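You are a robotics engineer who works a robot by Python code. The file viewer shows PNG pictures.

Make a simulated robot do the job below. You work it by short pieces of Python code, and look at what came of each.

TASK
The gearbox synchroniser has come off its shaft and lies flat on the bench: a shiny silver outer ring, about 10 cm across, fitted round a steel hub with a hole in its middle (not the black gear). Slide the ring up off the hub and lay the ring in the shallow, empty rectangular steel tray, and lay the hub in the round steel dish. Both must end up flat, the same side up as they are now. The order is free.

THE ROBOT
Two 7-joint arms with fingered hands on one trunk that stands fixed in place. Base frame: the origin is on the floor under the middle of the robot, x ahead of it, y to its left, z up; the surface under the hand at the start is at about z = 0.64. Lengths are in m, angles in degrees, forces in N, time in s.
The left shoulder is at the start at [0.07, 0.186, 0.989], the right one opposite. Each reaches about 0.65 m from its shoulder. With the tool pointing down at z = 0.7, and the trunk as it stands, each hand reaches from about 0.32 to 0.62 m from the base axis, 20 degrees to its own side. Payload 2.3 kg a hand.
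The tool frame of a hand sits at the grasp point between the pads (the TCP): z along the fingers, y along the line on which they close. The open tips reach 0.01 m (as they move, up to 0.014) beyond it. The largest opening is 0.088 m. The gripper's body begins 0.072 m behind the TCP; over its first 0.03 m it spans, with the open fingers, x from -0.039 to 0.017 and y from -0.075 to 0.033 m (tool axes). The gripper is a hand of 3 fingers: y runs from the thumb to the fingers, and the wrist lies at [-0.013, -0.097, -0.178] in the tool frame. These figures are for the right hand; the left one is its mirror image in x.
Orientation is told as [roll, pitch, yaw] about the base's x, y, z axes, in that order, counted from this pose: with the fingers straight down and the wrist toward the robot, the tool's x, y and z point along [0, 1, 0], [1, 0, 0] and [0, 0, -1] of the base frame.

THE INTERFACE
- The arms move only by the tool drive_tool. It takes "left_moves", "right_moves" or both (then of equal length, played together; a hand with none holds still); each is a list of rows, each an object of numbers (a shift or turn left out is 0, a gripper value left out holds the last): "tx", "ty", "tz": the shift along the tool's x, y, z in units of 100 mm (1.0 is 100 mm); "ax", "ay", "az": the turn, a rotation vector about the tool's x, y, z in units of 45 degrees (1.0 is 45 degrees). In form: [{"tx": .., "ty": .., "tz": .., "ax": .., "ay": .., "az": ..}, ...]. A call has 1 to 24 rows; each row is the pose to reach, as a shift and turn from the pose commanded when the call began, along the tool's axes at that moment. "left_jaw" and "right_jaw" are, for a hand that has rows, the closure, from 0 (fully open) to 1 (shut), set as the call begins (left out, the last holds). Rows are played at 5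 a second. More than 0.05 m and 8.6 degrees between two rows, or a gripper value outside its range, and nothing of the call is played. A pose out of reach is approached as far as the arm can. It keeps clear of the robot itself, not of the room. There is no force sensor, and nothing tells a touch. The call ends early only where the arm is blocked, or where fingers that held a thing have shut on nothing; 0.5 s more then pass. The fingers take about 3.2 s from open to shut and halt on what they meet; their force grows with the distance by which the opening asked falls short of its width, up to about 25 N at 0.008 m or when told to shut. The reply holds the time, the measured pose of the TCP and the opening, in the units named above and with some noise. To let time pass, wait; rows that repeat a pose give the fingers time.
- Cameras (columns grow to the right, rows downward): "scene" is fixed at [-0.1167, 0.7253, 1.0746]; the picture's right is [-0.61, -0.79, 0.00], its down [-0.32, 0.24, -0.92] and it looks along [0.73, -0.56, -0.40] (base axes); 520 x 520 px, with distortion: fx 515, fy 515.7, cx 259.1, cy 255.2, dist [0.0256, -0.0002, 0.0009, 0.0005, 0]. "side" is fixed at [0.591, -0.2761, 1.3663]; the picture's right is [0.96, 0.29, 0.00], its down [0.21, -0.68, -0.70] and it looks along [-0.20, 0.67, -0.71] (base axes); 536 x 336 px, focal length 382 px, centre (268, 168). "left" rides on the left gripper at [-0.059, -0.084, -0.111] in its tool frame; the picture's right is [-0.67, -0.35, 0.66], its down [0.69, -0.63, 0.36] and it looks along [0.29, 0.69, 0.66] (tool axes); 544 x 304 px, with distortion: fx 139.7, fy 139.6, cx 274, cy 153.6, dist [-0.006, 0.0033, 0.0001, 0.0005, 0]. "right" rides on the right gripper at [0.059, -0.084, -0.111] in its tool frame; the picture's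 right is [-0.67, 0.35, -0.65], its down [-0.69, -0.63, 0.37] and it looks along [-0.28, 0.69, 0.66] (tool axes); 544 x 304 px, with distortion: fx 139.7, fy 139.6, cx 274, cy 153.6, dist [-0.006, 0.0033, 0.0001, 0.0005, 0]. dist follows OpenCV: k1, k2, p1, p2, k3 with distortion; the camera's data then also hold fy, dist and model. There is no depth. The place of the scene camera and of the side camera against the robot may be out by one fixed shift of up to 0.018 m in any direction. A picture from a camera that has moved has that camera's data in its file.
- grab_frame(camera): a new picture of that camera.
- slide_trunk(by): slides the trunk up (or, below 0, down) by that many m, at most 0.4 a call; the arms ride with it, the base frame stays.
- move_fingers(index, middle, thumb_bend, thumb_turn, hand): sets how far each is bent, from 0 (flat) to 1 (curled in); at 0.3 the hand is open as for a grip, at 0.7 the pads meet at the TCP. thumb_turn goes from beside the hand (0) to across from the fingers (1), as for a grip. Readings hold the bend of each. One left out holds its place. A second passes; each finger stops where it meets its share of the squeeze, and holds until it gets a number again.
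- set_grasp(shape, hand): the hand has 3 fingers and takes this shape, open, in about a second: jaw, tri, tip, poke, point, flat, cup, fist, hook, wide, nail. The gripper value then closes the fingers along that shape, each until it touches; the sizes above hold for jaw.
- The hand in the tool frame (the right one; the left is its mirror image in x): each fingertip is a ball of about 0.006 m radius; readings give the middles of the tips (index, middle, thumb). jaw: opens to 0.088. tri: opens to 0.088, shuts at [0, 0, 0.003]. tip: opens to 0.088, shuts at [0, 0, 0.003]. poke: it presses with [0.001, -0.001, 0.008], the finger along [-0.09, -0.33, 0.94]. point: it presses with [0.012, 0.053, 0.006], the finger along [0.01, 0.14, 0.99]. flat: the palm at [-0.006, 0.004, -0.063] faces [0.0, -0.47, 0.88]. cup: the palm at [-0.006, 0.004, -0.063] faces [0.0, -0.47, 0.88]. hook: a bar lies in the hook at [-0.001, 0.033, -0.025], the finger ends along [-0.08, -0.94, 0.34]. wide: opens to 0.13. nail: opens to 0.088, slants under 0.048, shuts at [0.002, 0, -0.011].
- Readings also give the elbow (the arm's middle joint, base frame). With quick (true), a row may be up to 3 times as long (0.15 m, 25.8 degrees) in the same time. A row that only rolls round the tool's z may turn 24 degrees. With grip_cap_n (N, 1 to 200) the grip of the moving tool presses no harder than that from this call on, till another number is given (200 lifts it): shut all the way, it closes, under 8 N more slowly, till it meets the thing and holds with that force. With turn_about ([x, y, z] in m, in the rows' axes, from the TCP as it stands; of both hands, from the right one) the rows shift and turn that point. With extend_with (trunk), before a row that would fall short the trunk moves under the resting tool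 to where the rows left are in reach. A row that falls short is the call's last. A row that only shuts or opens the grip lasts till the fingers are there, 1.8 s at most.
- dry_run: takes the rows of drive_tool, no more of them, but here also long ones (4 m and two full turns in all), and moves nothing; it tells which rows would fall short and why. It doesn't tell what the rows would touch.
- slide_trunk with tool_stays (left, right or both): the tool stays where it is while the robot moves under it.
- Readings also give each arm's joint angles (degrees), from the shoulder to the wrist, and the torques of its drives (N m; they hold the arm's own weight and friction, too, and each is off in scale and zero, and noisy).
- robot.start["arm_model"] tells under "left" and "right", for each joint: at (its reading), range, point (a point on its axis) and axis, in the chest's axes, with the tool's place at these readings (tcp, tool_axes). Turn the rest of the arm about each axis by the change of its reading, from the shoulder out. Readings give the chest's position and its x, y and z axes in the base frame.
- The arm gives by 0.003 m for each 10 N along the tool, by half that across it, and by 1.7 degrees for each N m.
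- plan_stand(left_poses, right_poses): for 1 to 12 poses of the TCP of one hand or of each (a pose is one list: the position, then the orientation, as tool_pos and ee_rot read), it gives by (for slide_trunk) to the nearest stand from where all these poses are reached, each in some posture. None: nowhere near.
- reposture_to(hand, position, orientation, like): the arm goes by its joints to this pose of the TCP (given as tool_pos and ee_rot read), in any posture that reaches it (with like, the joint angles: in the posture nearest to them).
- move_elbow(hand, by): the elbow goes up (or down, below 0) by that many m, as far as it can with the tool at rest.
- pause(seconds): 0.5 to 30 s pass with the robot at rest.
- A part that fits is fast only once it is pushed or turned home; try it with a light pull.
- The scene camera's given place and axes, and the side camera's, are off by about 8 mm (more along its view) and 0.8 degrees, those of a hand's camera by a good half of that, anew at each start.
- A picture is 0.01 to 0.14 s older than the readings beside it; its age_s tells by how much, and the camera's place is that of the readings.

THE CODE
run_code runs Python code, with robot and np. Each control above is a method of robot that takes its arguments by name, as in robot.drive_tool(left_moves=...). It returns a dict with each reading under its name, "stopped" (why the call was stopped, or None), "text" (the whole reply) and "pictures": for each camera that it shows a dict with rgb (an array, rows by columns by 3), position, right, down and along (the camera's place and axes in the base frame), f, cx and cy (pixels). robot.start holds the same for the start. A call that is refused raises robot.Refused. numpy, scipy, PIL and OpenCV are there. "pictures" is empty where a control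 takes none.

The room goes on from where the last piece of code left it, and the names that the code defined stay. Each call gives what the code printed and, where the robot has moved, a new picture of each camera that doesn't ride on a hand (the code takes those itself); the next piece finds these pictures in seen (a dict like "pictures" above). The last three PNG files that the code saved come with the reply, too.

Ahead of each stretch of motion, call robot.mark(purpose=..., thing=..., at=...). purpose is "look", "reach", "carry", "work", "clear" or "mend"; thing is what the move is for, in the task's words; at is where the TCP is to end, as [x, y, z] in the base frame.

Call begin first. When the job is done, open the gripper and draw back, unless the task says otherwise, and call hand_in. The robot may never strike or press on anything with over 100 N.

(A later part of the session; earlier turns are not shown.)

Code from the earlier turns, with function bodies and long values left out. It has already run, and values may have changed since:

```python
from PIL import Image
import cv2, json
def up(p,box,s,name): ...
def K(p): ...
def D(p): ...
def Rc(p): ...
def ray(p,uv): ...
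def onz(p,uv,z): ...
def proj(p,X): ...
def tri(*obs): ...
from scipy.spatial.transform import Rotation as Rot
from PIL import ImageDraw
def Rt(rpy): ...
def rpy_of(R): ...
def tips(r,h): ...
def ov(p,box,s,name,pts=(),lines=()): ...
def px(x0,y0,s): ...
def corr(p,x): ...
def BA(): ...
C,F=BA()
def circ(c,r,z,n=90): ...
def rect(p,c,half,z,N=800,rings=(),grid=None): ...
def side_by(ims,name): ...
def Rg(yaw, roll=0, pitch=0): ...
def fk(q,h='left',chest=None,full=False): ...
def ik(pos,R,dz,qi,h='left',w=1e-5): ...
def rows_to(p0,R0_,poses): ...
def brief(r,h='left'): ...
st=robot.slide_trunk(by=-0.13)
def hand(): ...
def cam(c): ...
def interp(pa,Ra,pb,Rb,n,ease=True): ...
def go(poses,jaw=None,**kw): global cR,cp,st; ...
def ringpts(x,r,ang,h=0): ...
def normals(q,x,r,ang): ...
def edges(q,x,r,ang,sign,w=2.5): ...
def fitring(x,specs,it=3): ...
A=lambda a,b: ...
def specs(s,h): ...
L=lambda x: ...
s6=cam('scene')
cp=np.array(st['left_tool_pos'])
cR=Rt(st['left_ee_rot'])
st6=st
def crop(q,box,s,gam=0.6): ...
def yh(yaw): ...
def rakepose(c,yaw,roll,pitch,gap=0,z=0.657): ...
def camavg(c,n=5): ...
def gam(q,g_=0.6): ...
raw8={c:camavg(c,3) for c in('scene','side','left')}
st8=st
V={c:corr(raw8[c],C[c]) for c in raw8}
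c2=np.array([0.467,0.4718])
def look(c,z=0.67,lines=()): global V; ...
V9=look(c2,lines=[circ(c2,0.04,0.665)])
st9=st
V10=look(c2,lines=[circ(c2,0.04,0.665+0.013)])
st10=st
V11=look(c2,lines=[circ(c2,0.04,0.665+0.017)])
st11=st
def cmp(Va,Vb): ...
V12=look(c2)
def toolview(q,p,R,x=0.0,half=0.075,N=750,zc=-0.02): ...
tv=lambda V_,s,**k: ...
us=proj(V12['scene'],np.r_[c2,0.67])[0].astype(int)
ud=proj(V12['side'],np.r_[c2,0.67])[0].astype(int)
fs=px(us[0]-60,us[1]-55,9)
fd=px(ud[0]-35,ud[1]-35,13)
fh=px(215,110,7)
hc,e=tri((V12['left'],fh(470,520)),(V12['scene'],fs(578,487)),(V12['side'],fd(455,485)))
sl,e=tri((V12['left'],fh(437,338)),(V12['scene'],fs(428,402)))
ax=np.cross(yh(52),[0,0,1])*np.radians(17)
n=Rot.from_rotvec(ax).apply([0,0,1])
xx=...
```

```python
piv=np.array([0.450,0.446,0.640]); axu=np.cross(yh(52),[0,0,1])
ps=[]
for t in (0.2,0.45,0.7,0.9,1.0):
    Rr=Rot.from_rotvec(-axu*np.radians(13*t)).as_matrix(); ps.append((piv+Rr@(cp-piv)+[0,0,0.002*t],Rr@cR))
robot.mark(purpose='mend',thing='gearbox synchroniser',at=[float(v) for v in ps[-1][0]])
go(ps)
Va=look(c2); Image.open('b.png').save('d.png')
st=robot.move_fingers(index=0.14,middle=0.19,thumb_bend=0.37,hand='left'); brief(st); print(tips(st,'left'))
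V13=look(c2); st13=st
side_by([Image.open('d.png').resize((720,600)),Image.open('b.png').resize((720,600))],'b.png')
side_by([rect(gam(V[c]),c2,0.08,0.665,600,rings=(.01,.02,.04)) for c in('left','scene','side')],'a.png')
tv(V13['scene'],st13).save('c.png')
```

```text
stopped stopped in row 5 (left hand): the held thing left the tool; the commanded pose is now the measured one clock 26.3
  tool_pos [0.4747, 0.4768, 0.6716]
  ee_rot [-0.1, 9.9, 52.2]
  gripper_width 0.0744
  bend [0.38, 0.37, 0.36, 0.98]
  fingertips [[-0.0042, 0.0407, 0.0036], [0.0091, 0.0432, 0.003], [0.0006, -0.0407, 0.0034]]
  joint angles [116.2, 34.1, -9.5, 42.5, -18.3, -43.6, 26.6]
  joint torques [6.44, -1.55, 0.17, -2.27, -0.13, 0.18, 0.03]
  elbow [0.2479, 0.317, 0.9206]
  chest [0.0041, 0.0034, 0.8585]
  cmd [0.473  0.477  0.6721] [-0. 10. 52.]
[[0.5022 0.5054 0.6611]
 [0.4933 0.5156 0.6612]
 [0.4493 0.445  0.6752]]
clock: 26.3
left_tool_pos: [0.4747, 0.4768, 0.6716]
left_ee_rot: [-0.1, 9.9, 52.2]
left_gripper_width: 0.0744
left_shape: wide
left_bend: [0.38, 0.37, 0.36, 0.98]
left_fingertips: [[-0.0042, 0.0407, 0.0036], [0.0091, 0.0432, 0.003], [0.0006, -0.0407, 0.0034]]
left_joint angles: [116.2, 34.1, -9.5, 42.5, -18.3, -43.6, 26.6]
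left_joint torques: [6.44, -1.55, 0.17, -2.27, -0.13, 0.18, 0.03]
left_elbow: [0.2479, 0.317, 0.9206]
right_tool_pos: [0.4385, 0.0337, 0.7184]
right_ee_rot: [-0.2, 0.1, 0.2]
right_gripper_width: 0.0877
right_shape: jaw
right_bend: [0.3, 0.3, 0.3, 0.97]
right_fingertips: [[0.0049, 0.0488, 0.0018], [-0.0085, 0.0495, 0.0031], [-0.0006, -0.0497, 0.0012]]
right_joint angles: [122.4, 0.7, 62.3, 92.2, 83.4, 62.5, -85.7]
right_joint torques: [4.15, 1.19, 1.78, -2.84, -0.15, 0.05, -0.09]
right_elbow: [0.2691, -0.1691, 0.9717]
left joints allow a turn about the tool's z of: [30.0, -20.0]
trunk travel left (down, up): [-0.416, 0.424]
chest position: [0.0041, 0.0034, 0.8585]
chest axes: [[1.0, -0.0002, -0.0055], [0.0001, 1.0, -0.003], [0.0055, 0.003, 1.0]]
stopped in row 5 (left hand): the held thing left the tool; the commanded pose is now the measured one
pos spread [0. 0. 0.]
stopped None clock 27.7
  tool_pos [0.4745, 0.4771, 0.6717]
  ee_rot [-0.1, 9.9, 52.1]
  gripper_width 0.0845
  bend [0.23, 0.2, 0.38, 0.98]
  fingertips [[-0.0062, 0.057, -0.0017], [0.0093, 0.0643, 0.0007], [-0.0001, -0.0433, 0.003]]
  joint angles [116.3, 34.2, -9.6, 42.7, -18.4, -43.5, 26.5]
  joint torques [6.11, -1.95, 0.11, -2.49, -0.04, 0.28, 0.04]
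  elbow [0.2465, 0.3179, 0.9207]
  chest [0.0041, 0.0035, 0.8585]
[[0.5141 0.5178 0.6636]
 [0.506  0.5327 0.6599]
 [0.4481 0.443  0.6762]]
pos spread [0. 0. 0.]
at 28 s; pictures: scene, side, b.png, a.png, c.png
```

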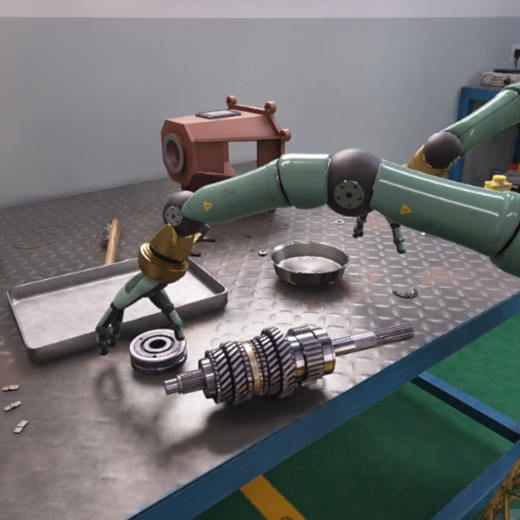

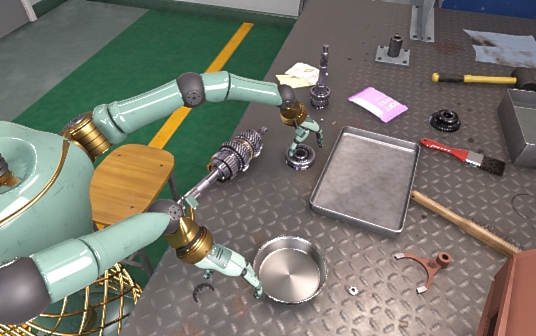

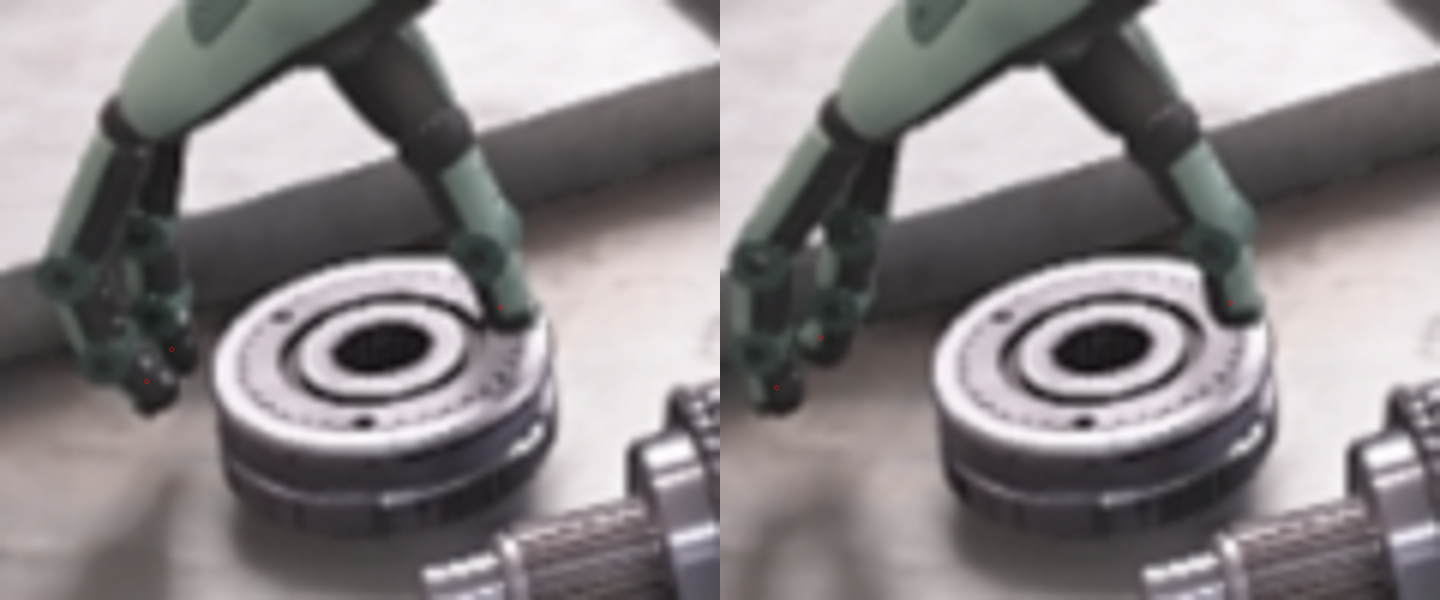

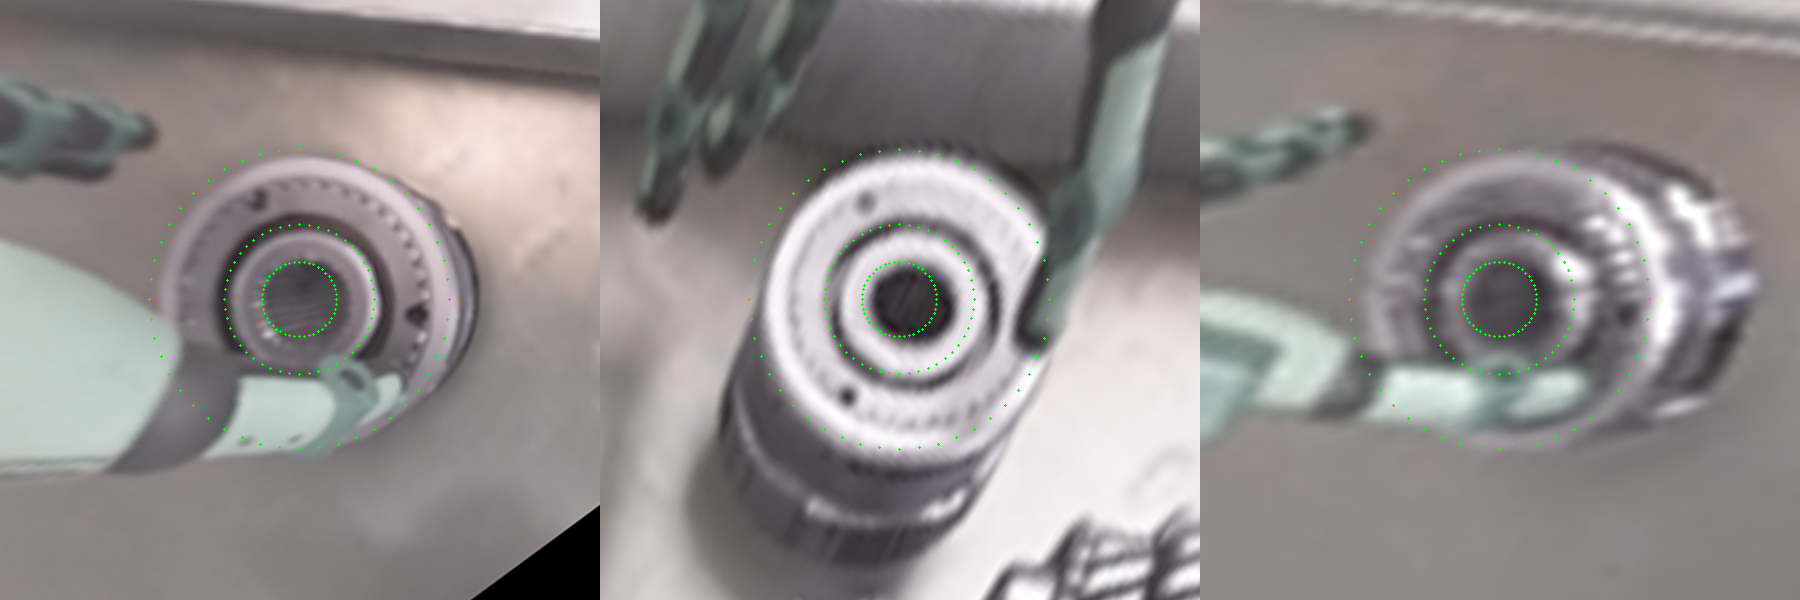

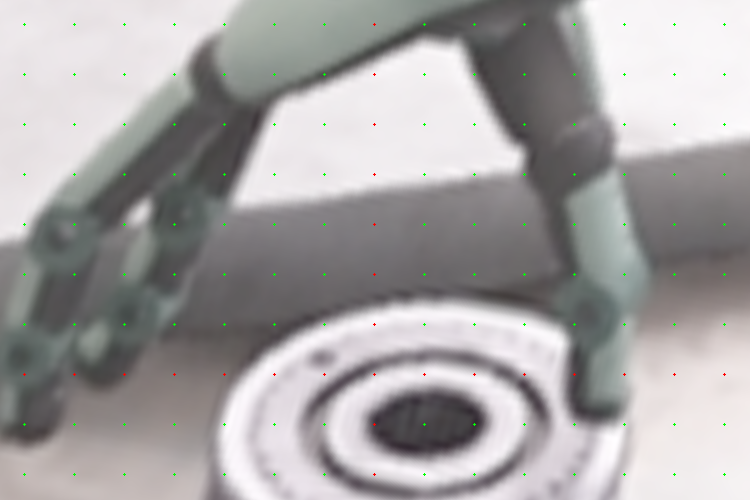

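```python
c3=np.array([0.4662,0.4700])
st=robot.move_fingers(index=0.0,hand='left'); brief(st); print(tips(st,'left'))
V14=look(c3); st14=st
side_by([tv(V14['scene'],st14),tv(s6,st6)],'b.png')
print(robot.dry_run(left_moves=[dict(tx=0.0)])['text'], cp+np.array(st['left_fingertips'])@cR.T)
```

```text
stopped None clock 29.2
  tool_pos [0.4745, 0.4771, 0.6717]
  ee_rot [-0.1, 9.9, 52.1]
  gripper_width 0.0879
  bend [0.19, 0.19, 0.34, 0.99]
  fingertips [[-0.0077, 0.0616, -0.0031], [0.0105, 0.0656, -0.0001], [0.0007, -0.0411, 0.0015]]
  joint angles [116.3, 34.2, -9.6, 42.7, -18.4, -43.5, 26.5]
  joint torques [6.13, -1.97, 0.09, -2.56, -0.04, 0.28, 0.04]
  elbow [0.2465, 0.3179, 0.9207]
  chest [0.0041, 0.0035, 0.8585]
[[0.5182 0.5207 0.6642]
 [0.5059 0.5346 0.6605]
 [0.4489 0.4454 0.6773]]
pos spread [0. 0. 0.]
every row is in reach
left fingertips at the last pose, as now bent (base frame): [[0.515, 0.518, 0.664], [0.504, 0.532, 0.661], [0.447, 0.443, 0.677]] [[0.5167 0.5205 0.6645]
 [0.5045 0.5344 0.6608]
 [0.4473 0.4453 0.6778]]
at 29 s; pictures: scene, side, a.png, c.png, b.png
```

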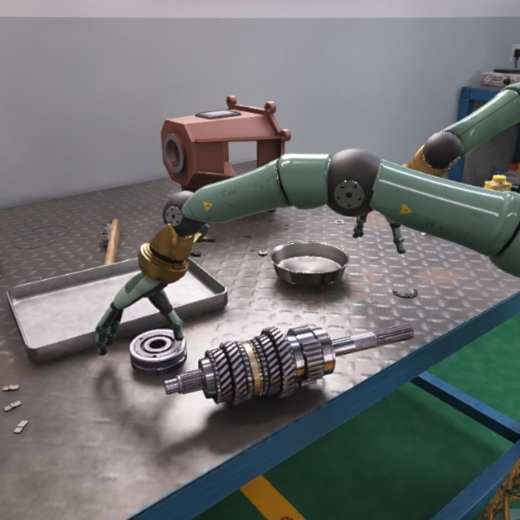

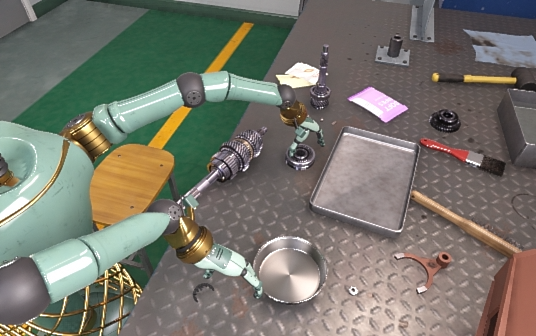

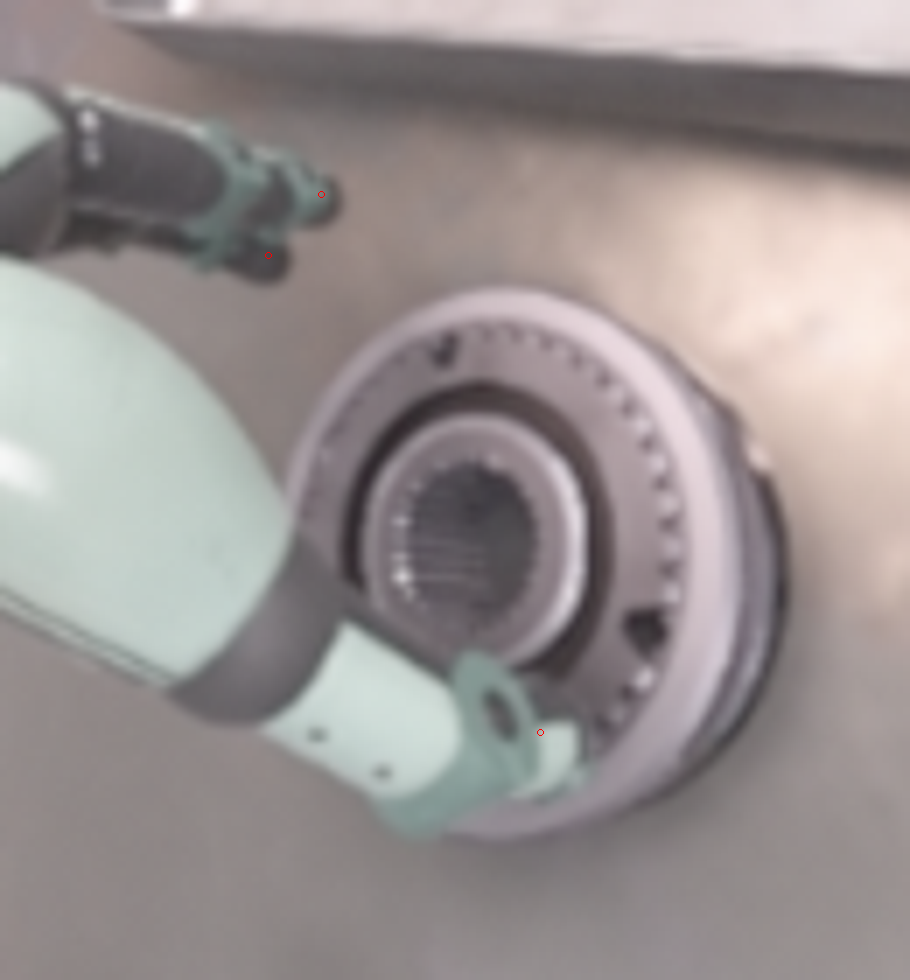

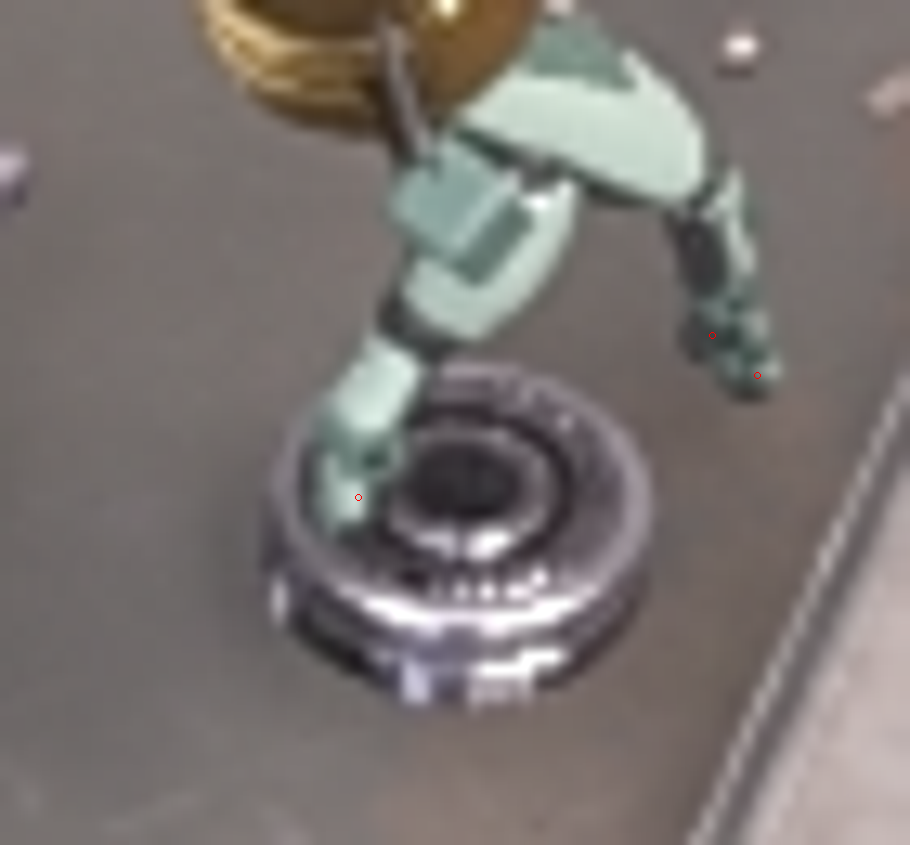

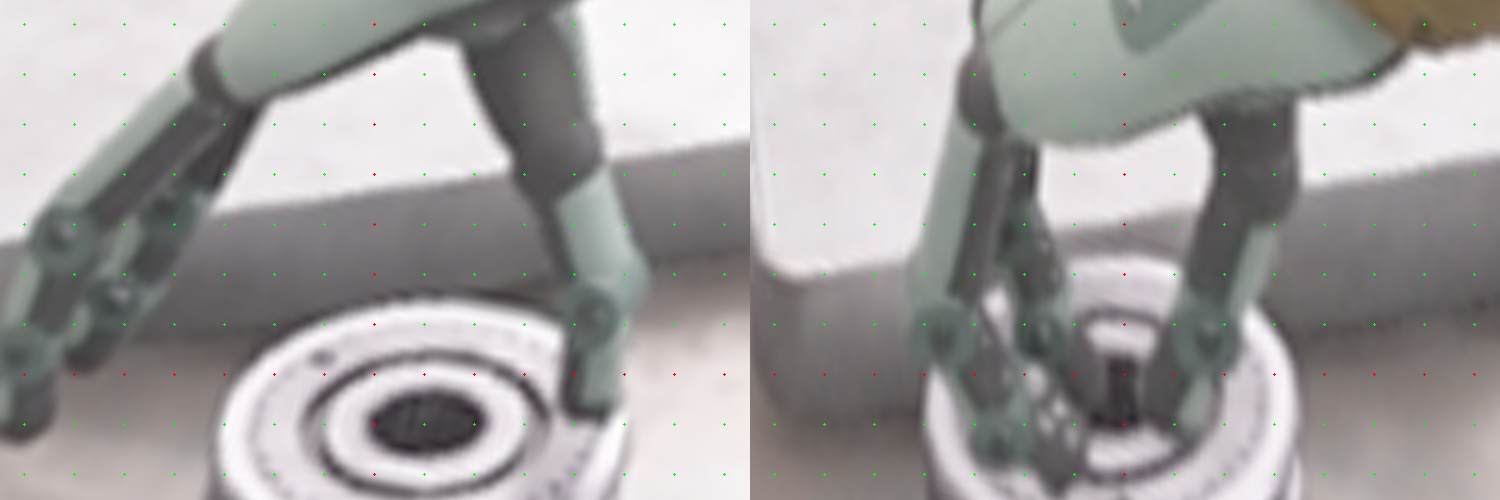

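```python
R3=Rg(52,0,5); xh=lambda y:yh(y+90)
g3=np.r_[c3,0.6528]-0.010*yh(52)-0.0045*xh(52)
tp=np.array(st['left_fingertips']); th=tp[2]
t0=cp+cR@th; t1=g3+R3@th
ps=[]
for fh_,fz in [(0.2,0),(0.55,0.02),(0.88,0.12),(1.03,0.32),(1.05,0.56),(1.03,0.78),(1.01,0.93),(1,1)]:
    R=Rg(52,0,-10+15*fz); t=t0+(t1-t0)*np.array([fh_,fh_,fz]); ps.append((t-R@th,R))
for p,R in ps:
    T_=p+tp@R.T; print(np.linalg.norm(T_[:,:2]-c3,axis=1).round(4),T_[:,2].round(4))
robot.mark(purpose='mend',thing='silver outer ring',at=[float(v) for v in g3])
go(ps)
V15=look(c3,lines=[circ(c3,0.04,0.665)]); st15=st
side_by([Image.open('b.png').resize((720,600)),tv(V15['scene'],st)],'b.png')
```

```text
[0.0676 0.0709 0.035 ] [0.6645 0.6608 0.6778]
[0.061 0.064 0.042] [0.6644 0.6608 0.6772]
[0.0551 0.0578 0.0486] [0.6641 0.6605 0.6742]
[0.0527 0.0553 0.0516] [0.6634 0.6601 0.6681]
[0.0525 0.0552 0.052 ] [0.6627 0.6596 0.6609]
[0.0526 0.0555 0.0516] [0.662  0.6591 0.6543]
[0.0526 0.0556 0.0512] [0.6615 0.6588 0.6498]
[0.0525 0.0557 0.051 ] [0.6613 0.6586 0.6477]
stopped None clock 32.0
  tool_pos [0.4615, 0.4566, 0.6527]
  ee_rot [-0.2, -5.2, 52.1]
  gripper_width 0.1141
  bend [0.01, 0.19, 0.33, 1.0]
  fingertips [[-0.0091, 0.08, -0.0175], [0.0105, 0.0656, -0.0001], [0.0002, -0.0479, 0.0025]]
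  joint angles [122.8, 15.5, -30.8, 81.8, -19.5, -2.8, 48.0]
  joint torques [5.74, -1.23, -0.85, -2.32, -0.02, 0.23, 0.02]
  elbow [0.2666, 0.2567, 0.9618]
  chest [0.004, 0.003, 0.8585]
  cmd [0.4636 0.4593 0.6528] [ 0. -5. 52.]
[[0.5166 0.5127 0.6774]
 [0.4933 0.5146 0.6587]
 [0.4322 0.4193 0.6459]]
pos spread [0. 0. 0.]
at 32 s; pictures: scene, side, a.png, c.png, b.png
```

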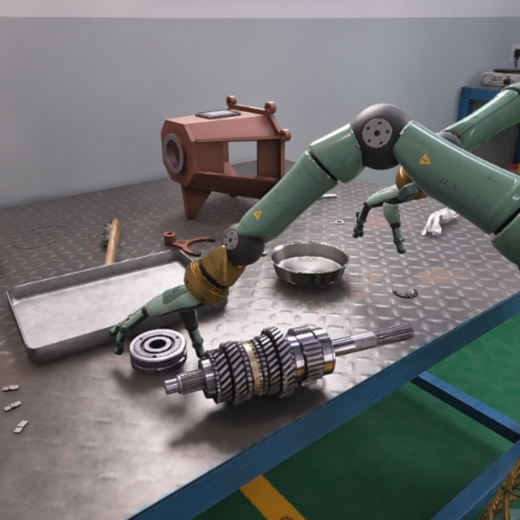

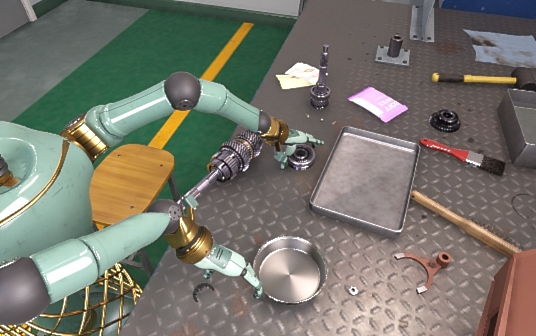

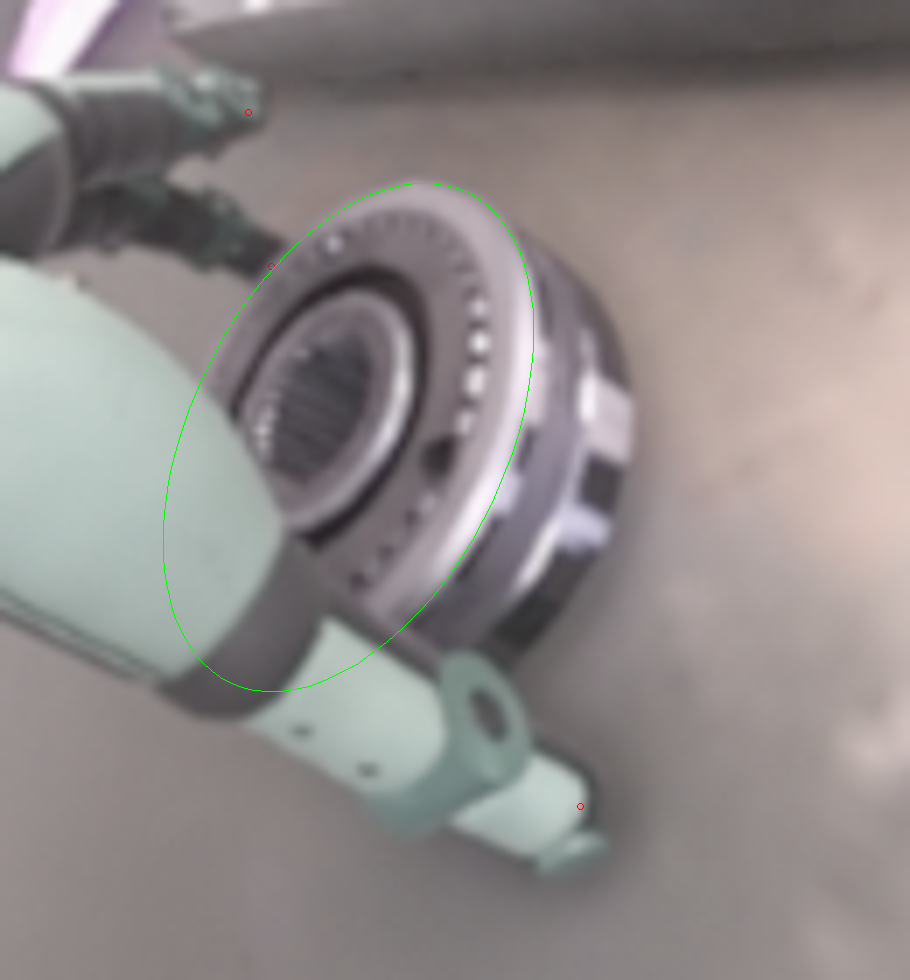

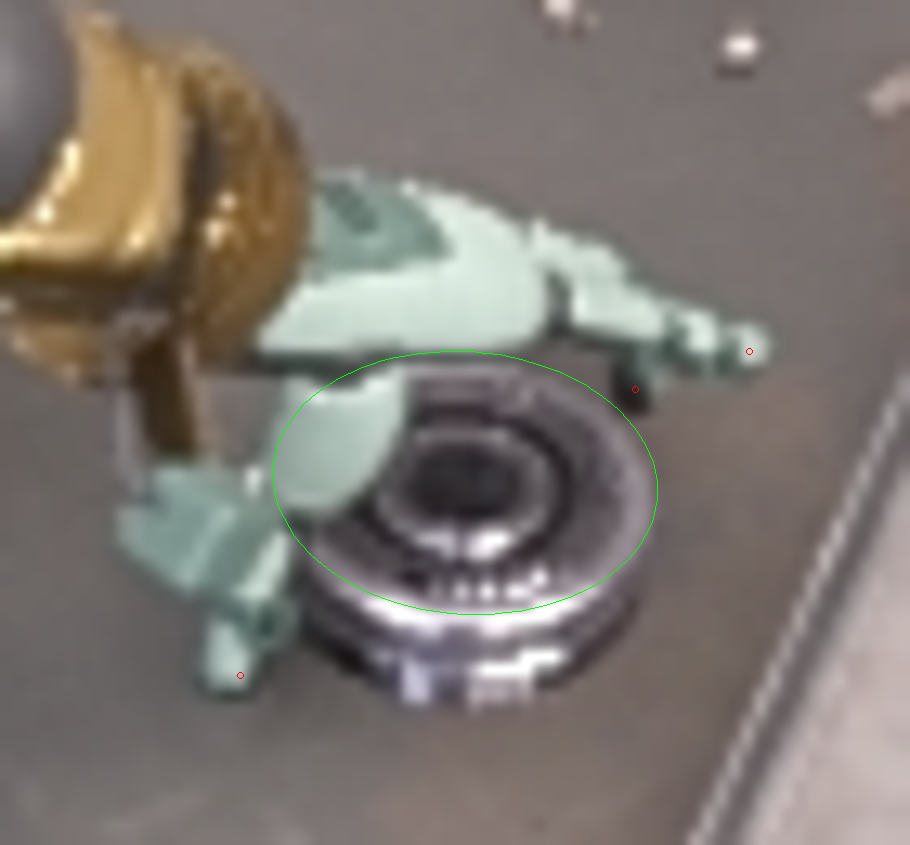

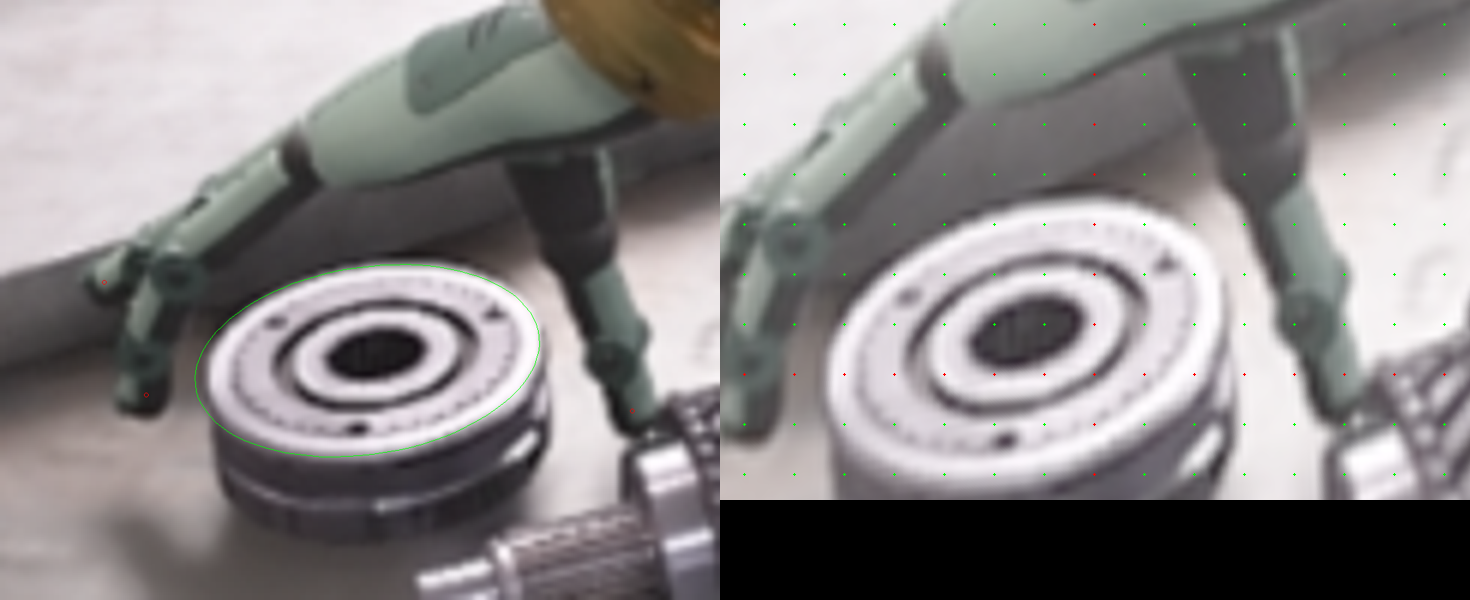

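```python
R3=Rg(52,0,3); g3=cp+[0,0,0.0011]-0.0007*xh(52)
go([(g3,R3)],grip_cap_n=12)
st=robot.move_fingers(middle=0.40,thumb_bend=0.62,hand='left'); brief(st); print(tips(st,'left'))
def look2(c,lines=()):
    Vn=look(c,lines=lines)
    side_by([Image.open('b.png').resize((840,700)),tv(Vn['scene'],st)],'b.png'); return Vn
V16=look2(c3,[circ(c3,0.04,0.665)]); st16=st
```

```text
stopped None clock 32.7
  tool_pos [0.4624, 0.4577, 0.6543]
  ee_rot [-0.2, -3.2, 52.2]
  gripper_width 0.114
  bend [0.0, 0.19, 0.33, 1.0]
  fingertips [[-0.0103, 0.0785, -0.0171], [0.0105, 0.0656, -0.0001], [-0.0001, -0.0477, 0.0015]]
  joint angles [123.8, 18.2, -28.4, 79.1, -20.6, -7.2, 46.1]
  joint torques [6.2, -2.25, -0.99, -1.94, 0.02, 0.41, 0.09]
  elbow [0.2583, 0.2674, 0.9604]
  chest [0.004, 0.0032, 0.8585]
  cmd [0.4641 0.4589 0.6539] [ 0. -3. 52.]
[[0.5179 0.5126 0.6758]
 [0.4942 0.5159 0.658 ]
 [0.4333 0.4201 0.6501]]
stopped None clock 34.0
  tool_pos [0.4629, 0.4575, 0.6545]
  ee_rot [-0.2, -3.3, 52.2]
  gripper_width 0.1082
  bend [0.0, 0.29, 0.33, 1.0]
  fingertips [[-0.0095, 0.0807, -0.0194], [0.0097, 0.0511, 0.0056], [0.003, -0.0409, 0.0027]]
  joint angles [123.9, 18.0, -28.6, 79.2, -20.6, -7.0, 46.2]
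  joint torques [4.78, -1.8, -0.19, -1.21, 0.05, -0.1, 0.04]
  elbow [0.2585, 0.2669, 0.9603]
  chest [0.0041, 0.0033, 0.8585]
[[0.519  0.5145 0.6785]
 [0.4867 0.504  0.6518]
 [0.4356 0.4272 0.6494]]
pos spread [0. 0. 0.]
at 34 s; pictures: scene, side, a.png, c.png, b.png
```

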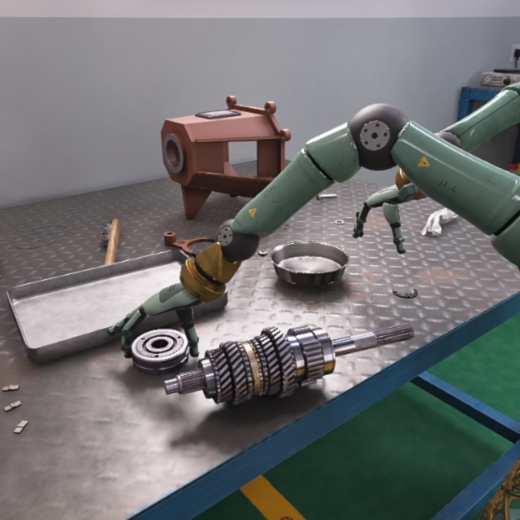

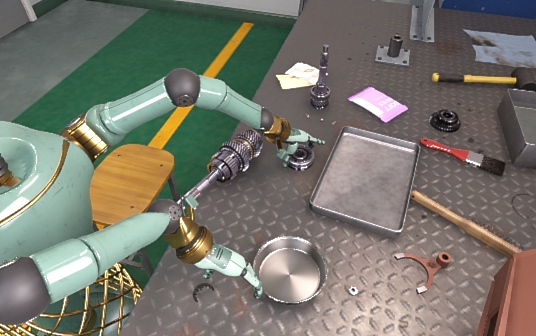

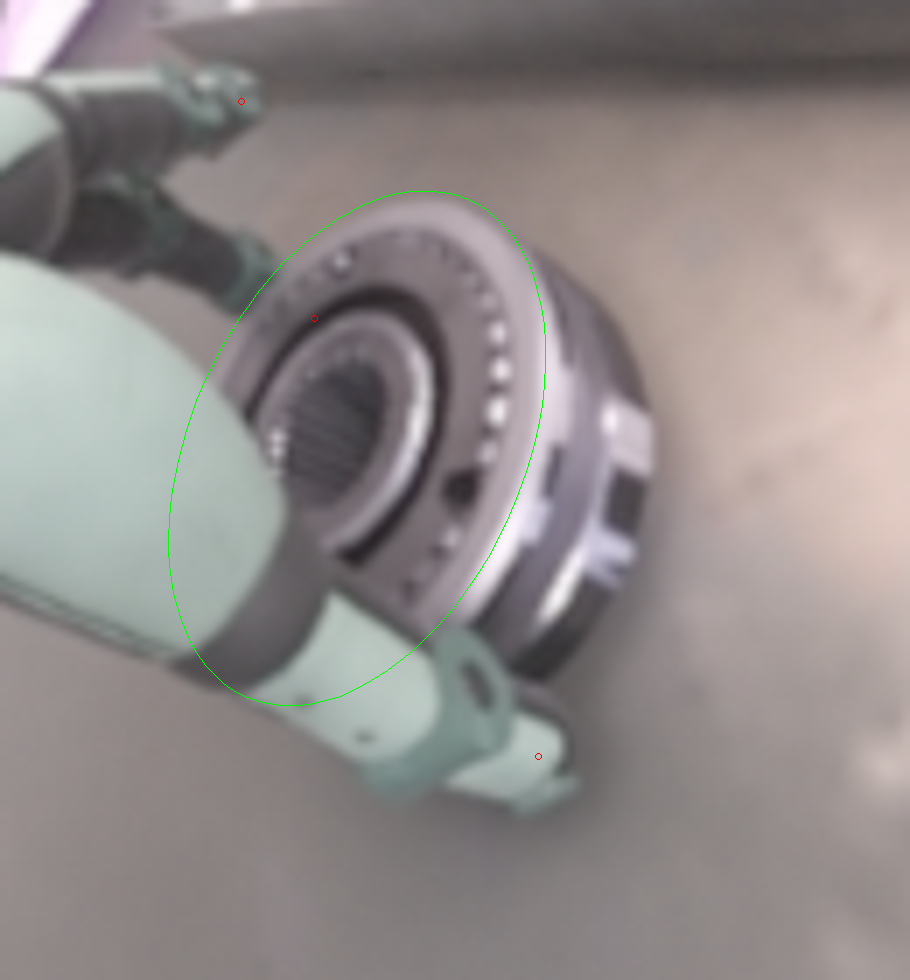

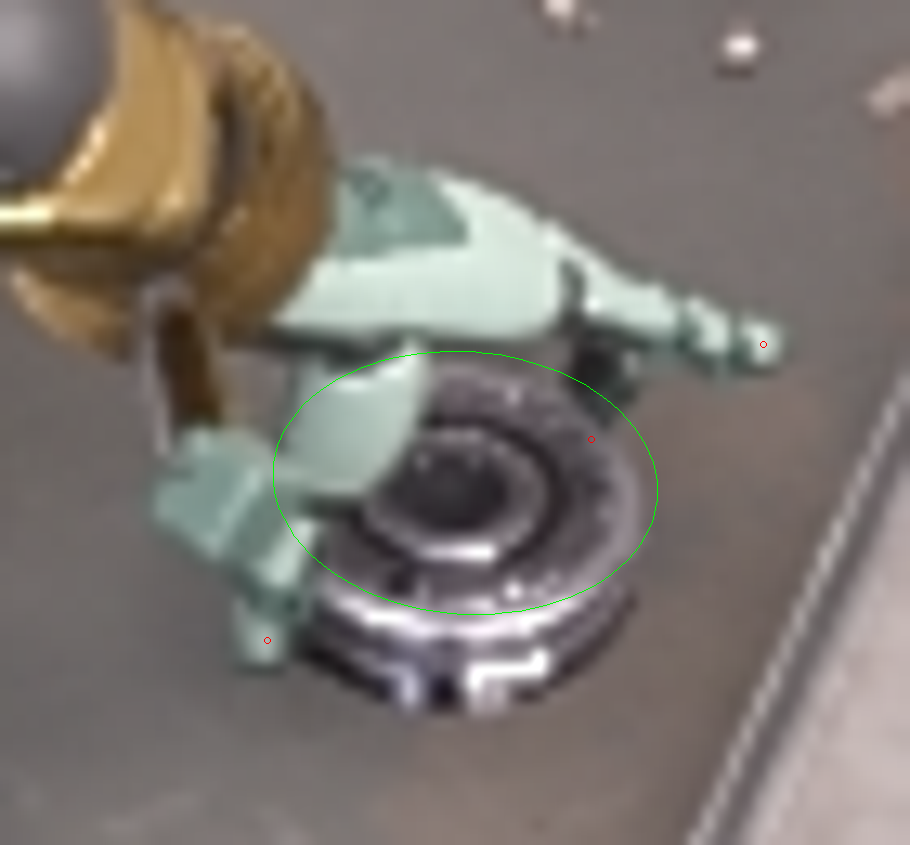

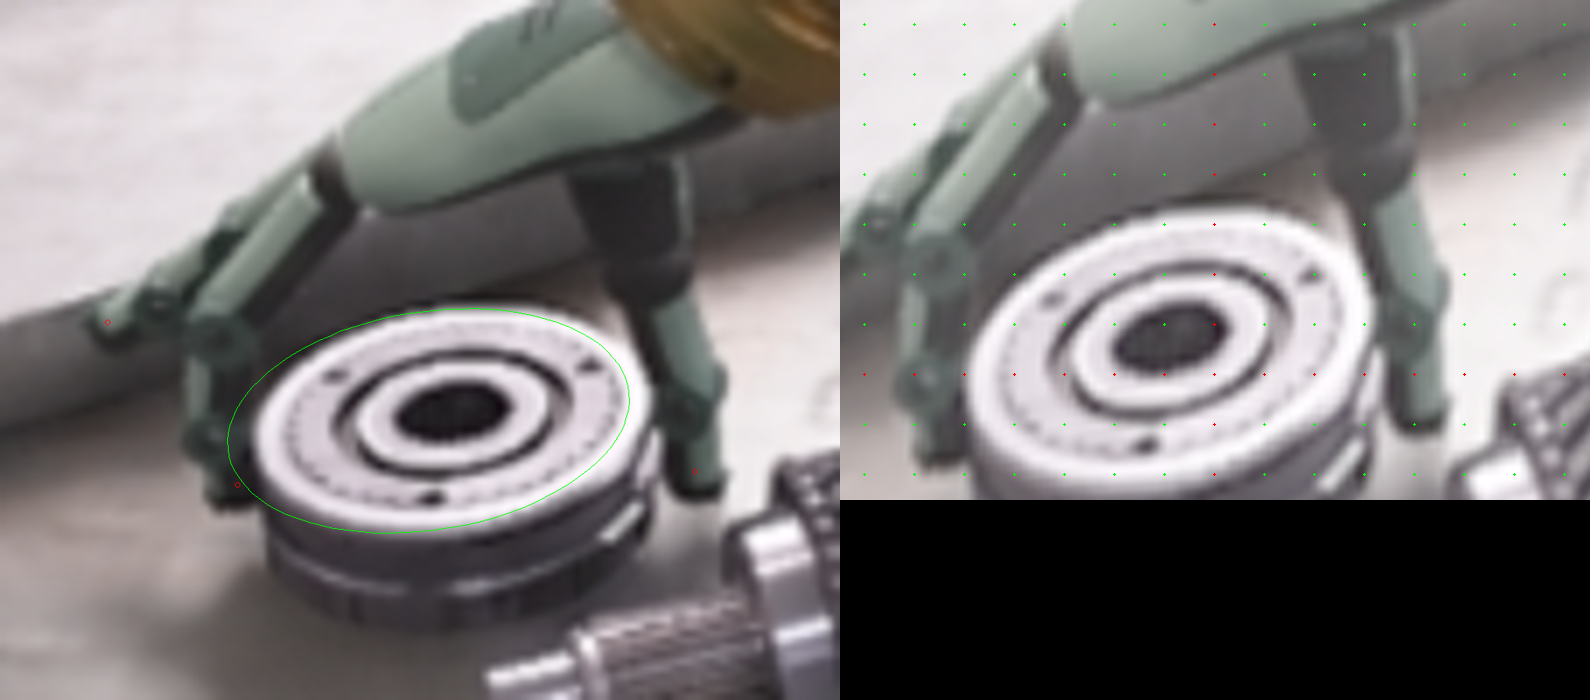

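```python
st=robot.pause(seconds=2.0); brief(st); print(tips(st,'left'))
V17=look2(c3,[circ(c3,0.04,0.665)]); st17=st
```

```text
stopped None clock 36.0
  tool_pos [0.4627, 0.4571, 0.6543]
  ee_rot [-0.1, -3.3, 52.2]
  gripper_width 0.1083
  bend [0.0, 0.29, 0.33, 1.0]
  fingertips [[-0.0103, 0.0826, -0.0226], [0.0097, 0.0511, 0.0056], [0.0013, -0.0378, 0.0038]]
  joint angles [123.8, 18.0, -28.5, 79.2, -20.6, -7.0, 46.2]
  joint torques [5.37, -1.56, -0.49, -1.37, 0.02, -0.01, 0.05]
  elbow [0.2585, 0.2669, 0.9603]
  chest [0.004, 0.0031, 0.8585]
[[0.5206 0.5149 0.6816]
 [0.4865 0.5036 0.6516]
 [0.4387 0.4282 0.6483]]
pos spread [0. 0. 0.]
at 36 s; pictures: scene, side, a.png, c.png, b.png
```

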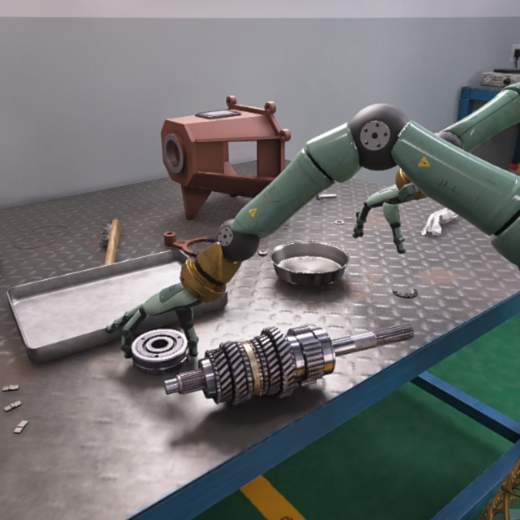

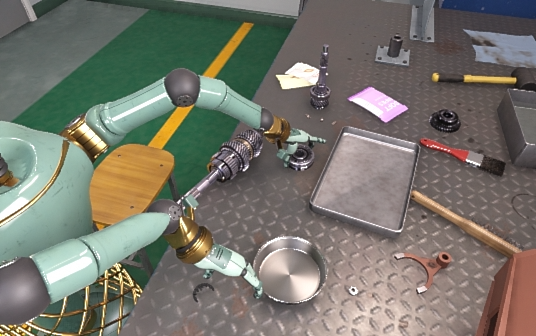

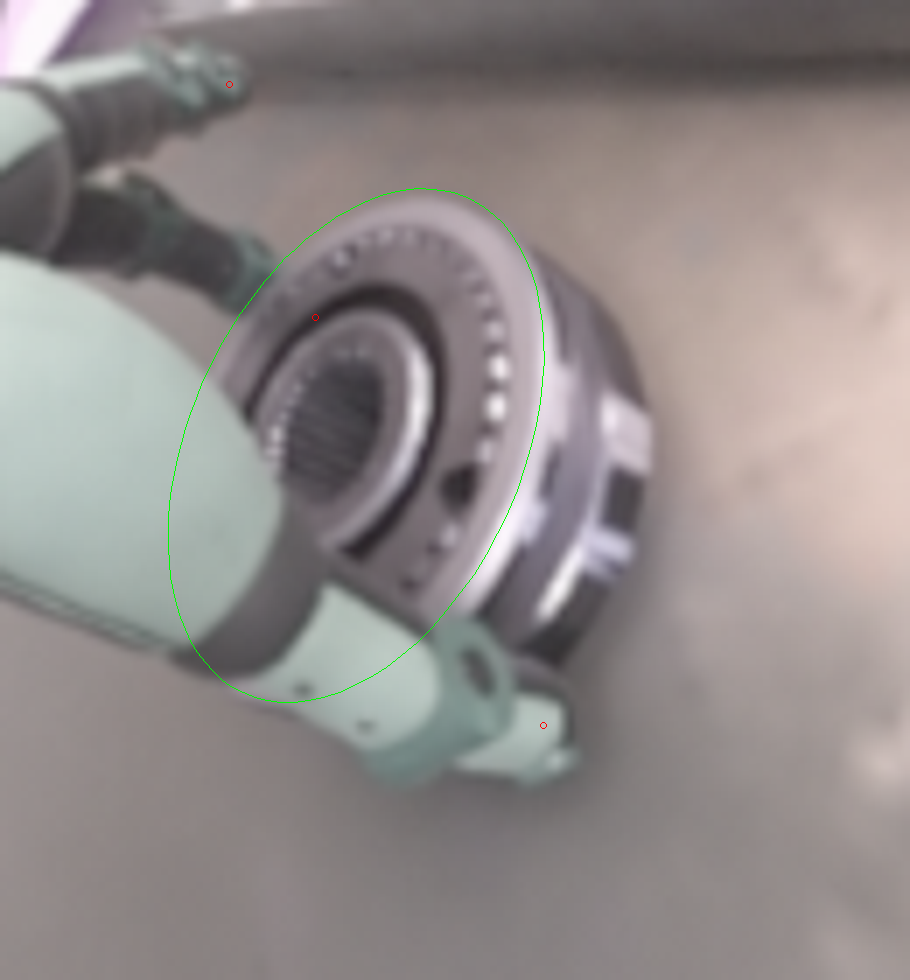

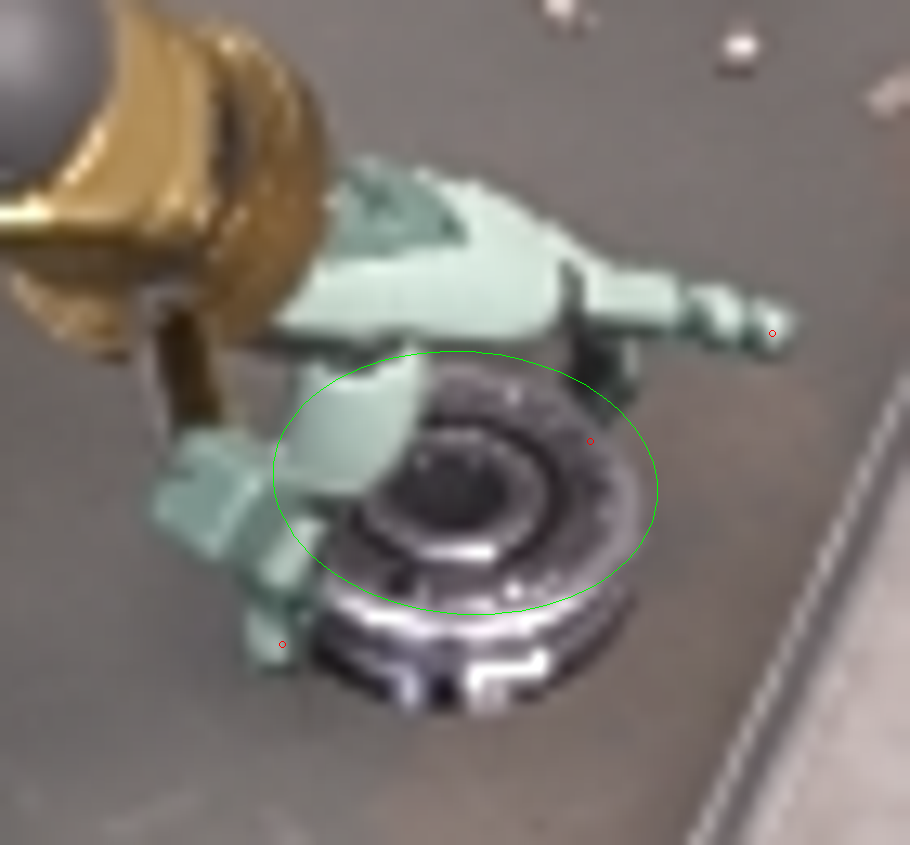

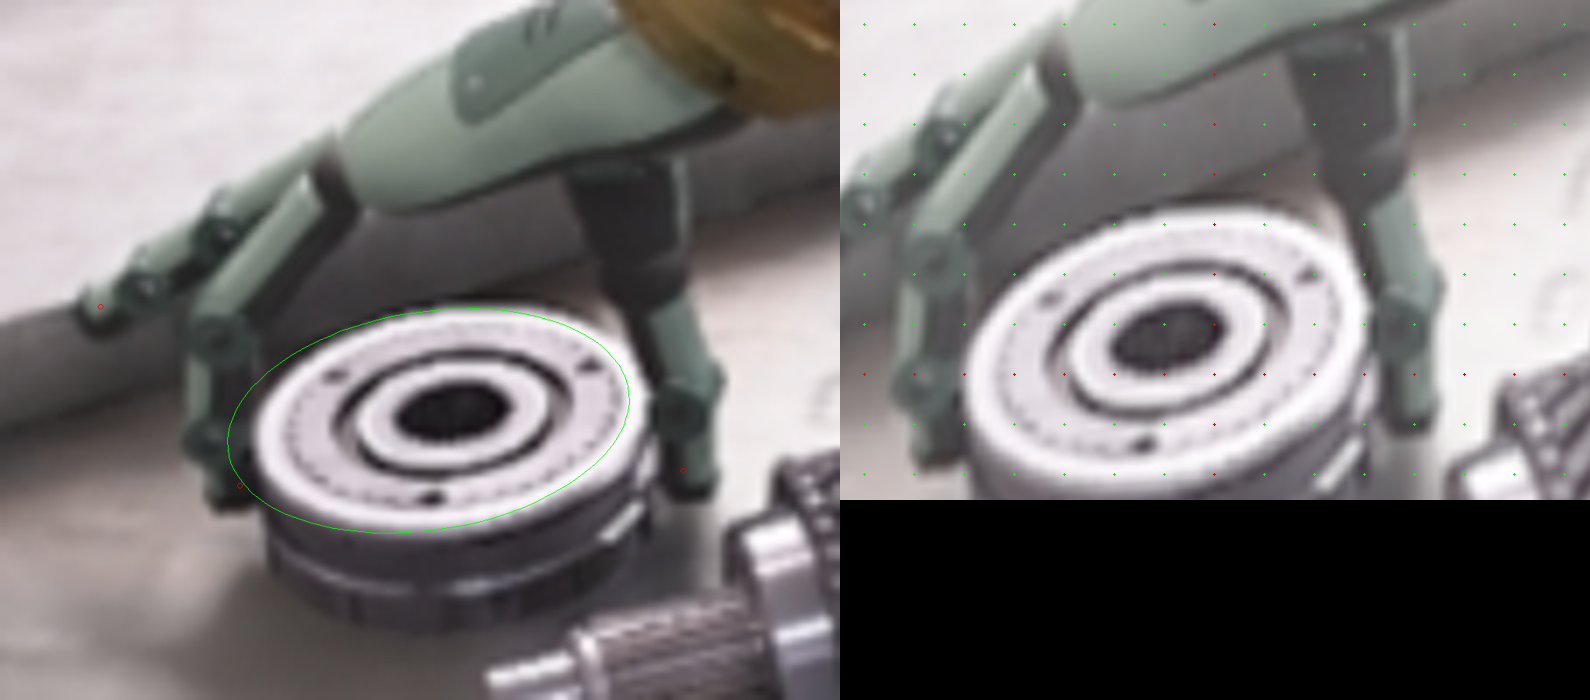

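```python
c3=c3-0.004*yh(52)[:2]
robot.mark(purpose='work',thing='silver outer ring',at=[float(cp[0]),float(cp[1]),0.70])
go(interp(cp,cR,cp+[0,0,0.007],cR,7,ease=False))
V18=look2(c3,[circ(c3,0.04,0.665)]); st18=st; cmp(V17,V18)
```

```text
stopped None clock 37.7
  tool_pos [0.4631, 0.4583, 0.6593]
  ee_rot [-0.1, -3.0, 52.2]
  gripper_width 0.1084
  bend [0.0, 0.29, 0.33, 1.0]
  fingertips [[-0.0103, 0.0826, -0.0226], [0.0096, 0.0495, 0.0049], [0.0023, -0.0382, 0.0044]]
  joint angles [125.1, 18.1, -28.4, 79.3, -20.8, -8.1, 45.7]
  joint torques [6.88, -2.16, -0.42, -2.51, 0.02, 0.32, 0.02]
  elbow [0.2553, 0.2673, 0.965]
  chest [0.0045, 0.0038, 0.8585]
  cmd [0.4641 0.4589 0.6609] [ 0. -3. 52.]
[[0.521  0.5163 0.6862]
 [0.486  0.5034 0.657 ]
 [0.438  0.4297 0.6529]]
pos spread [0. 0. 0.]
at 38 s; pictures: scene, side, c.png, b.png, a.png
```

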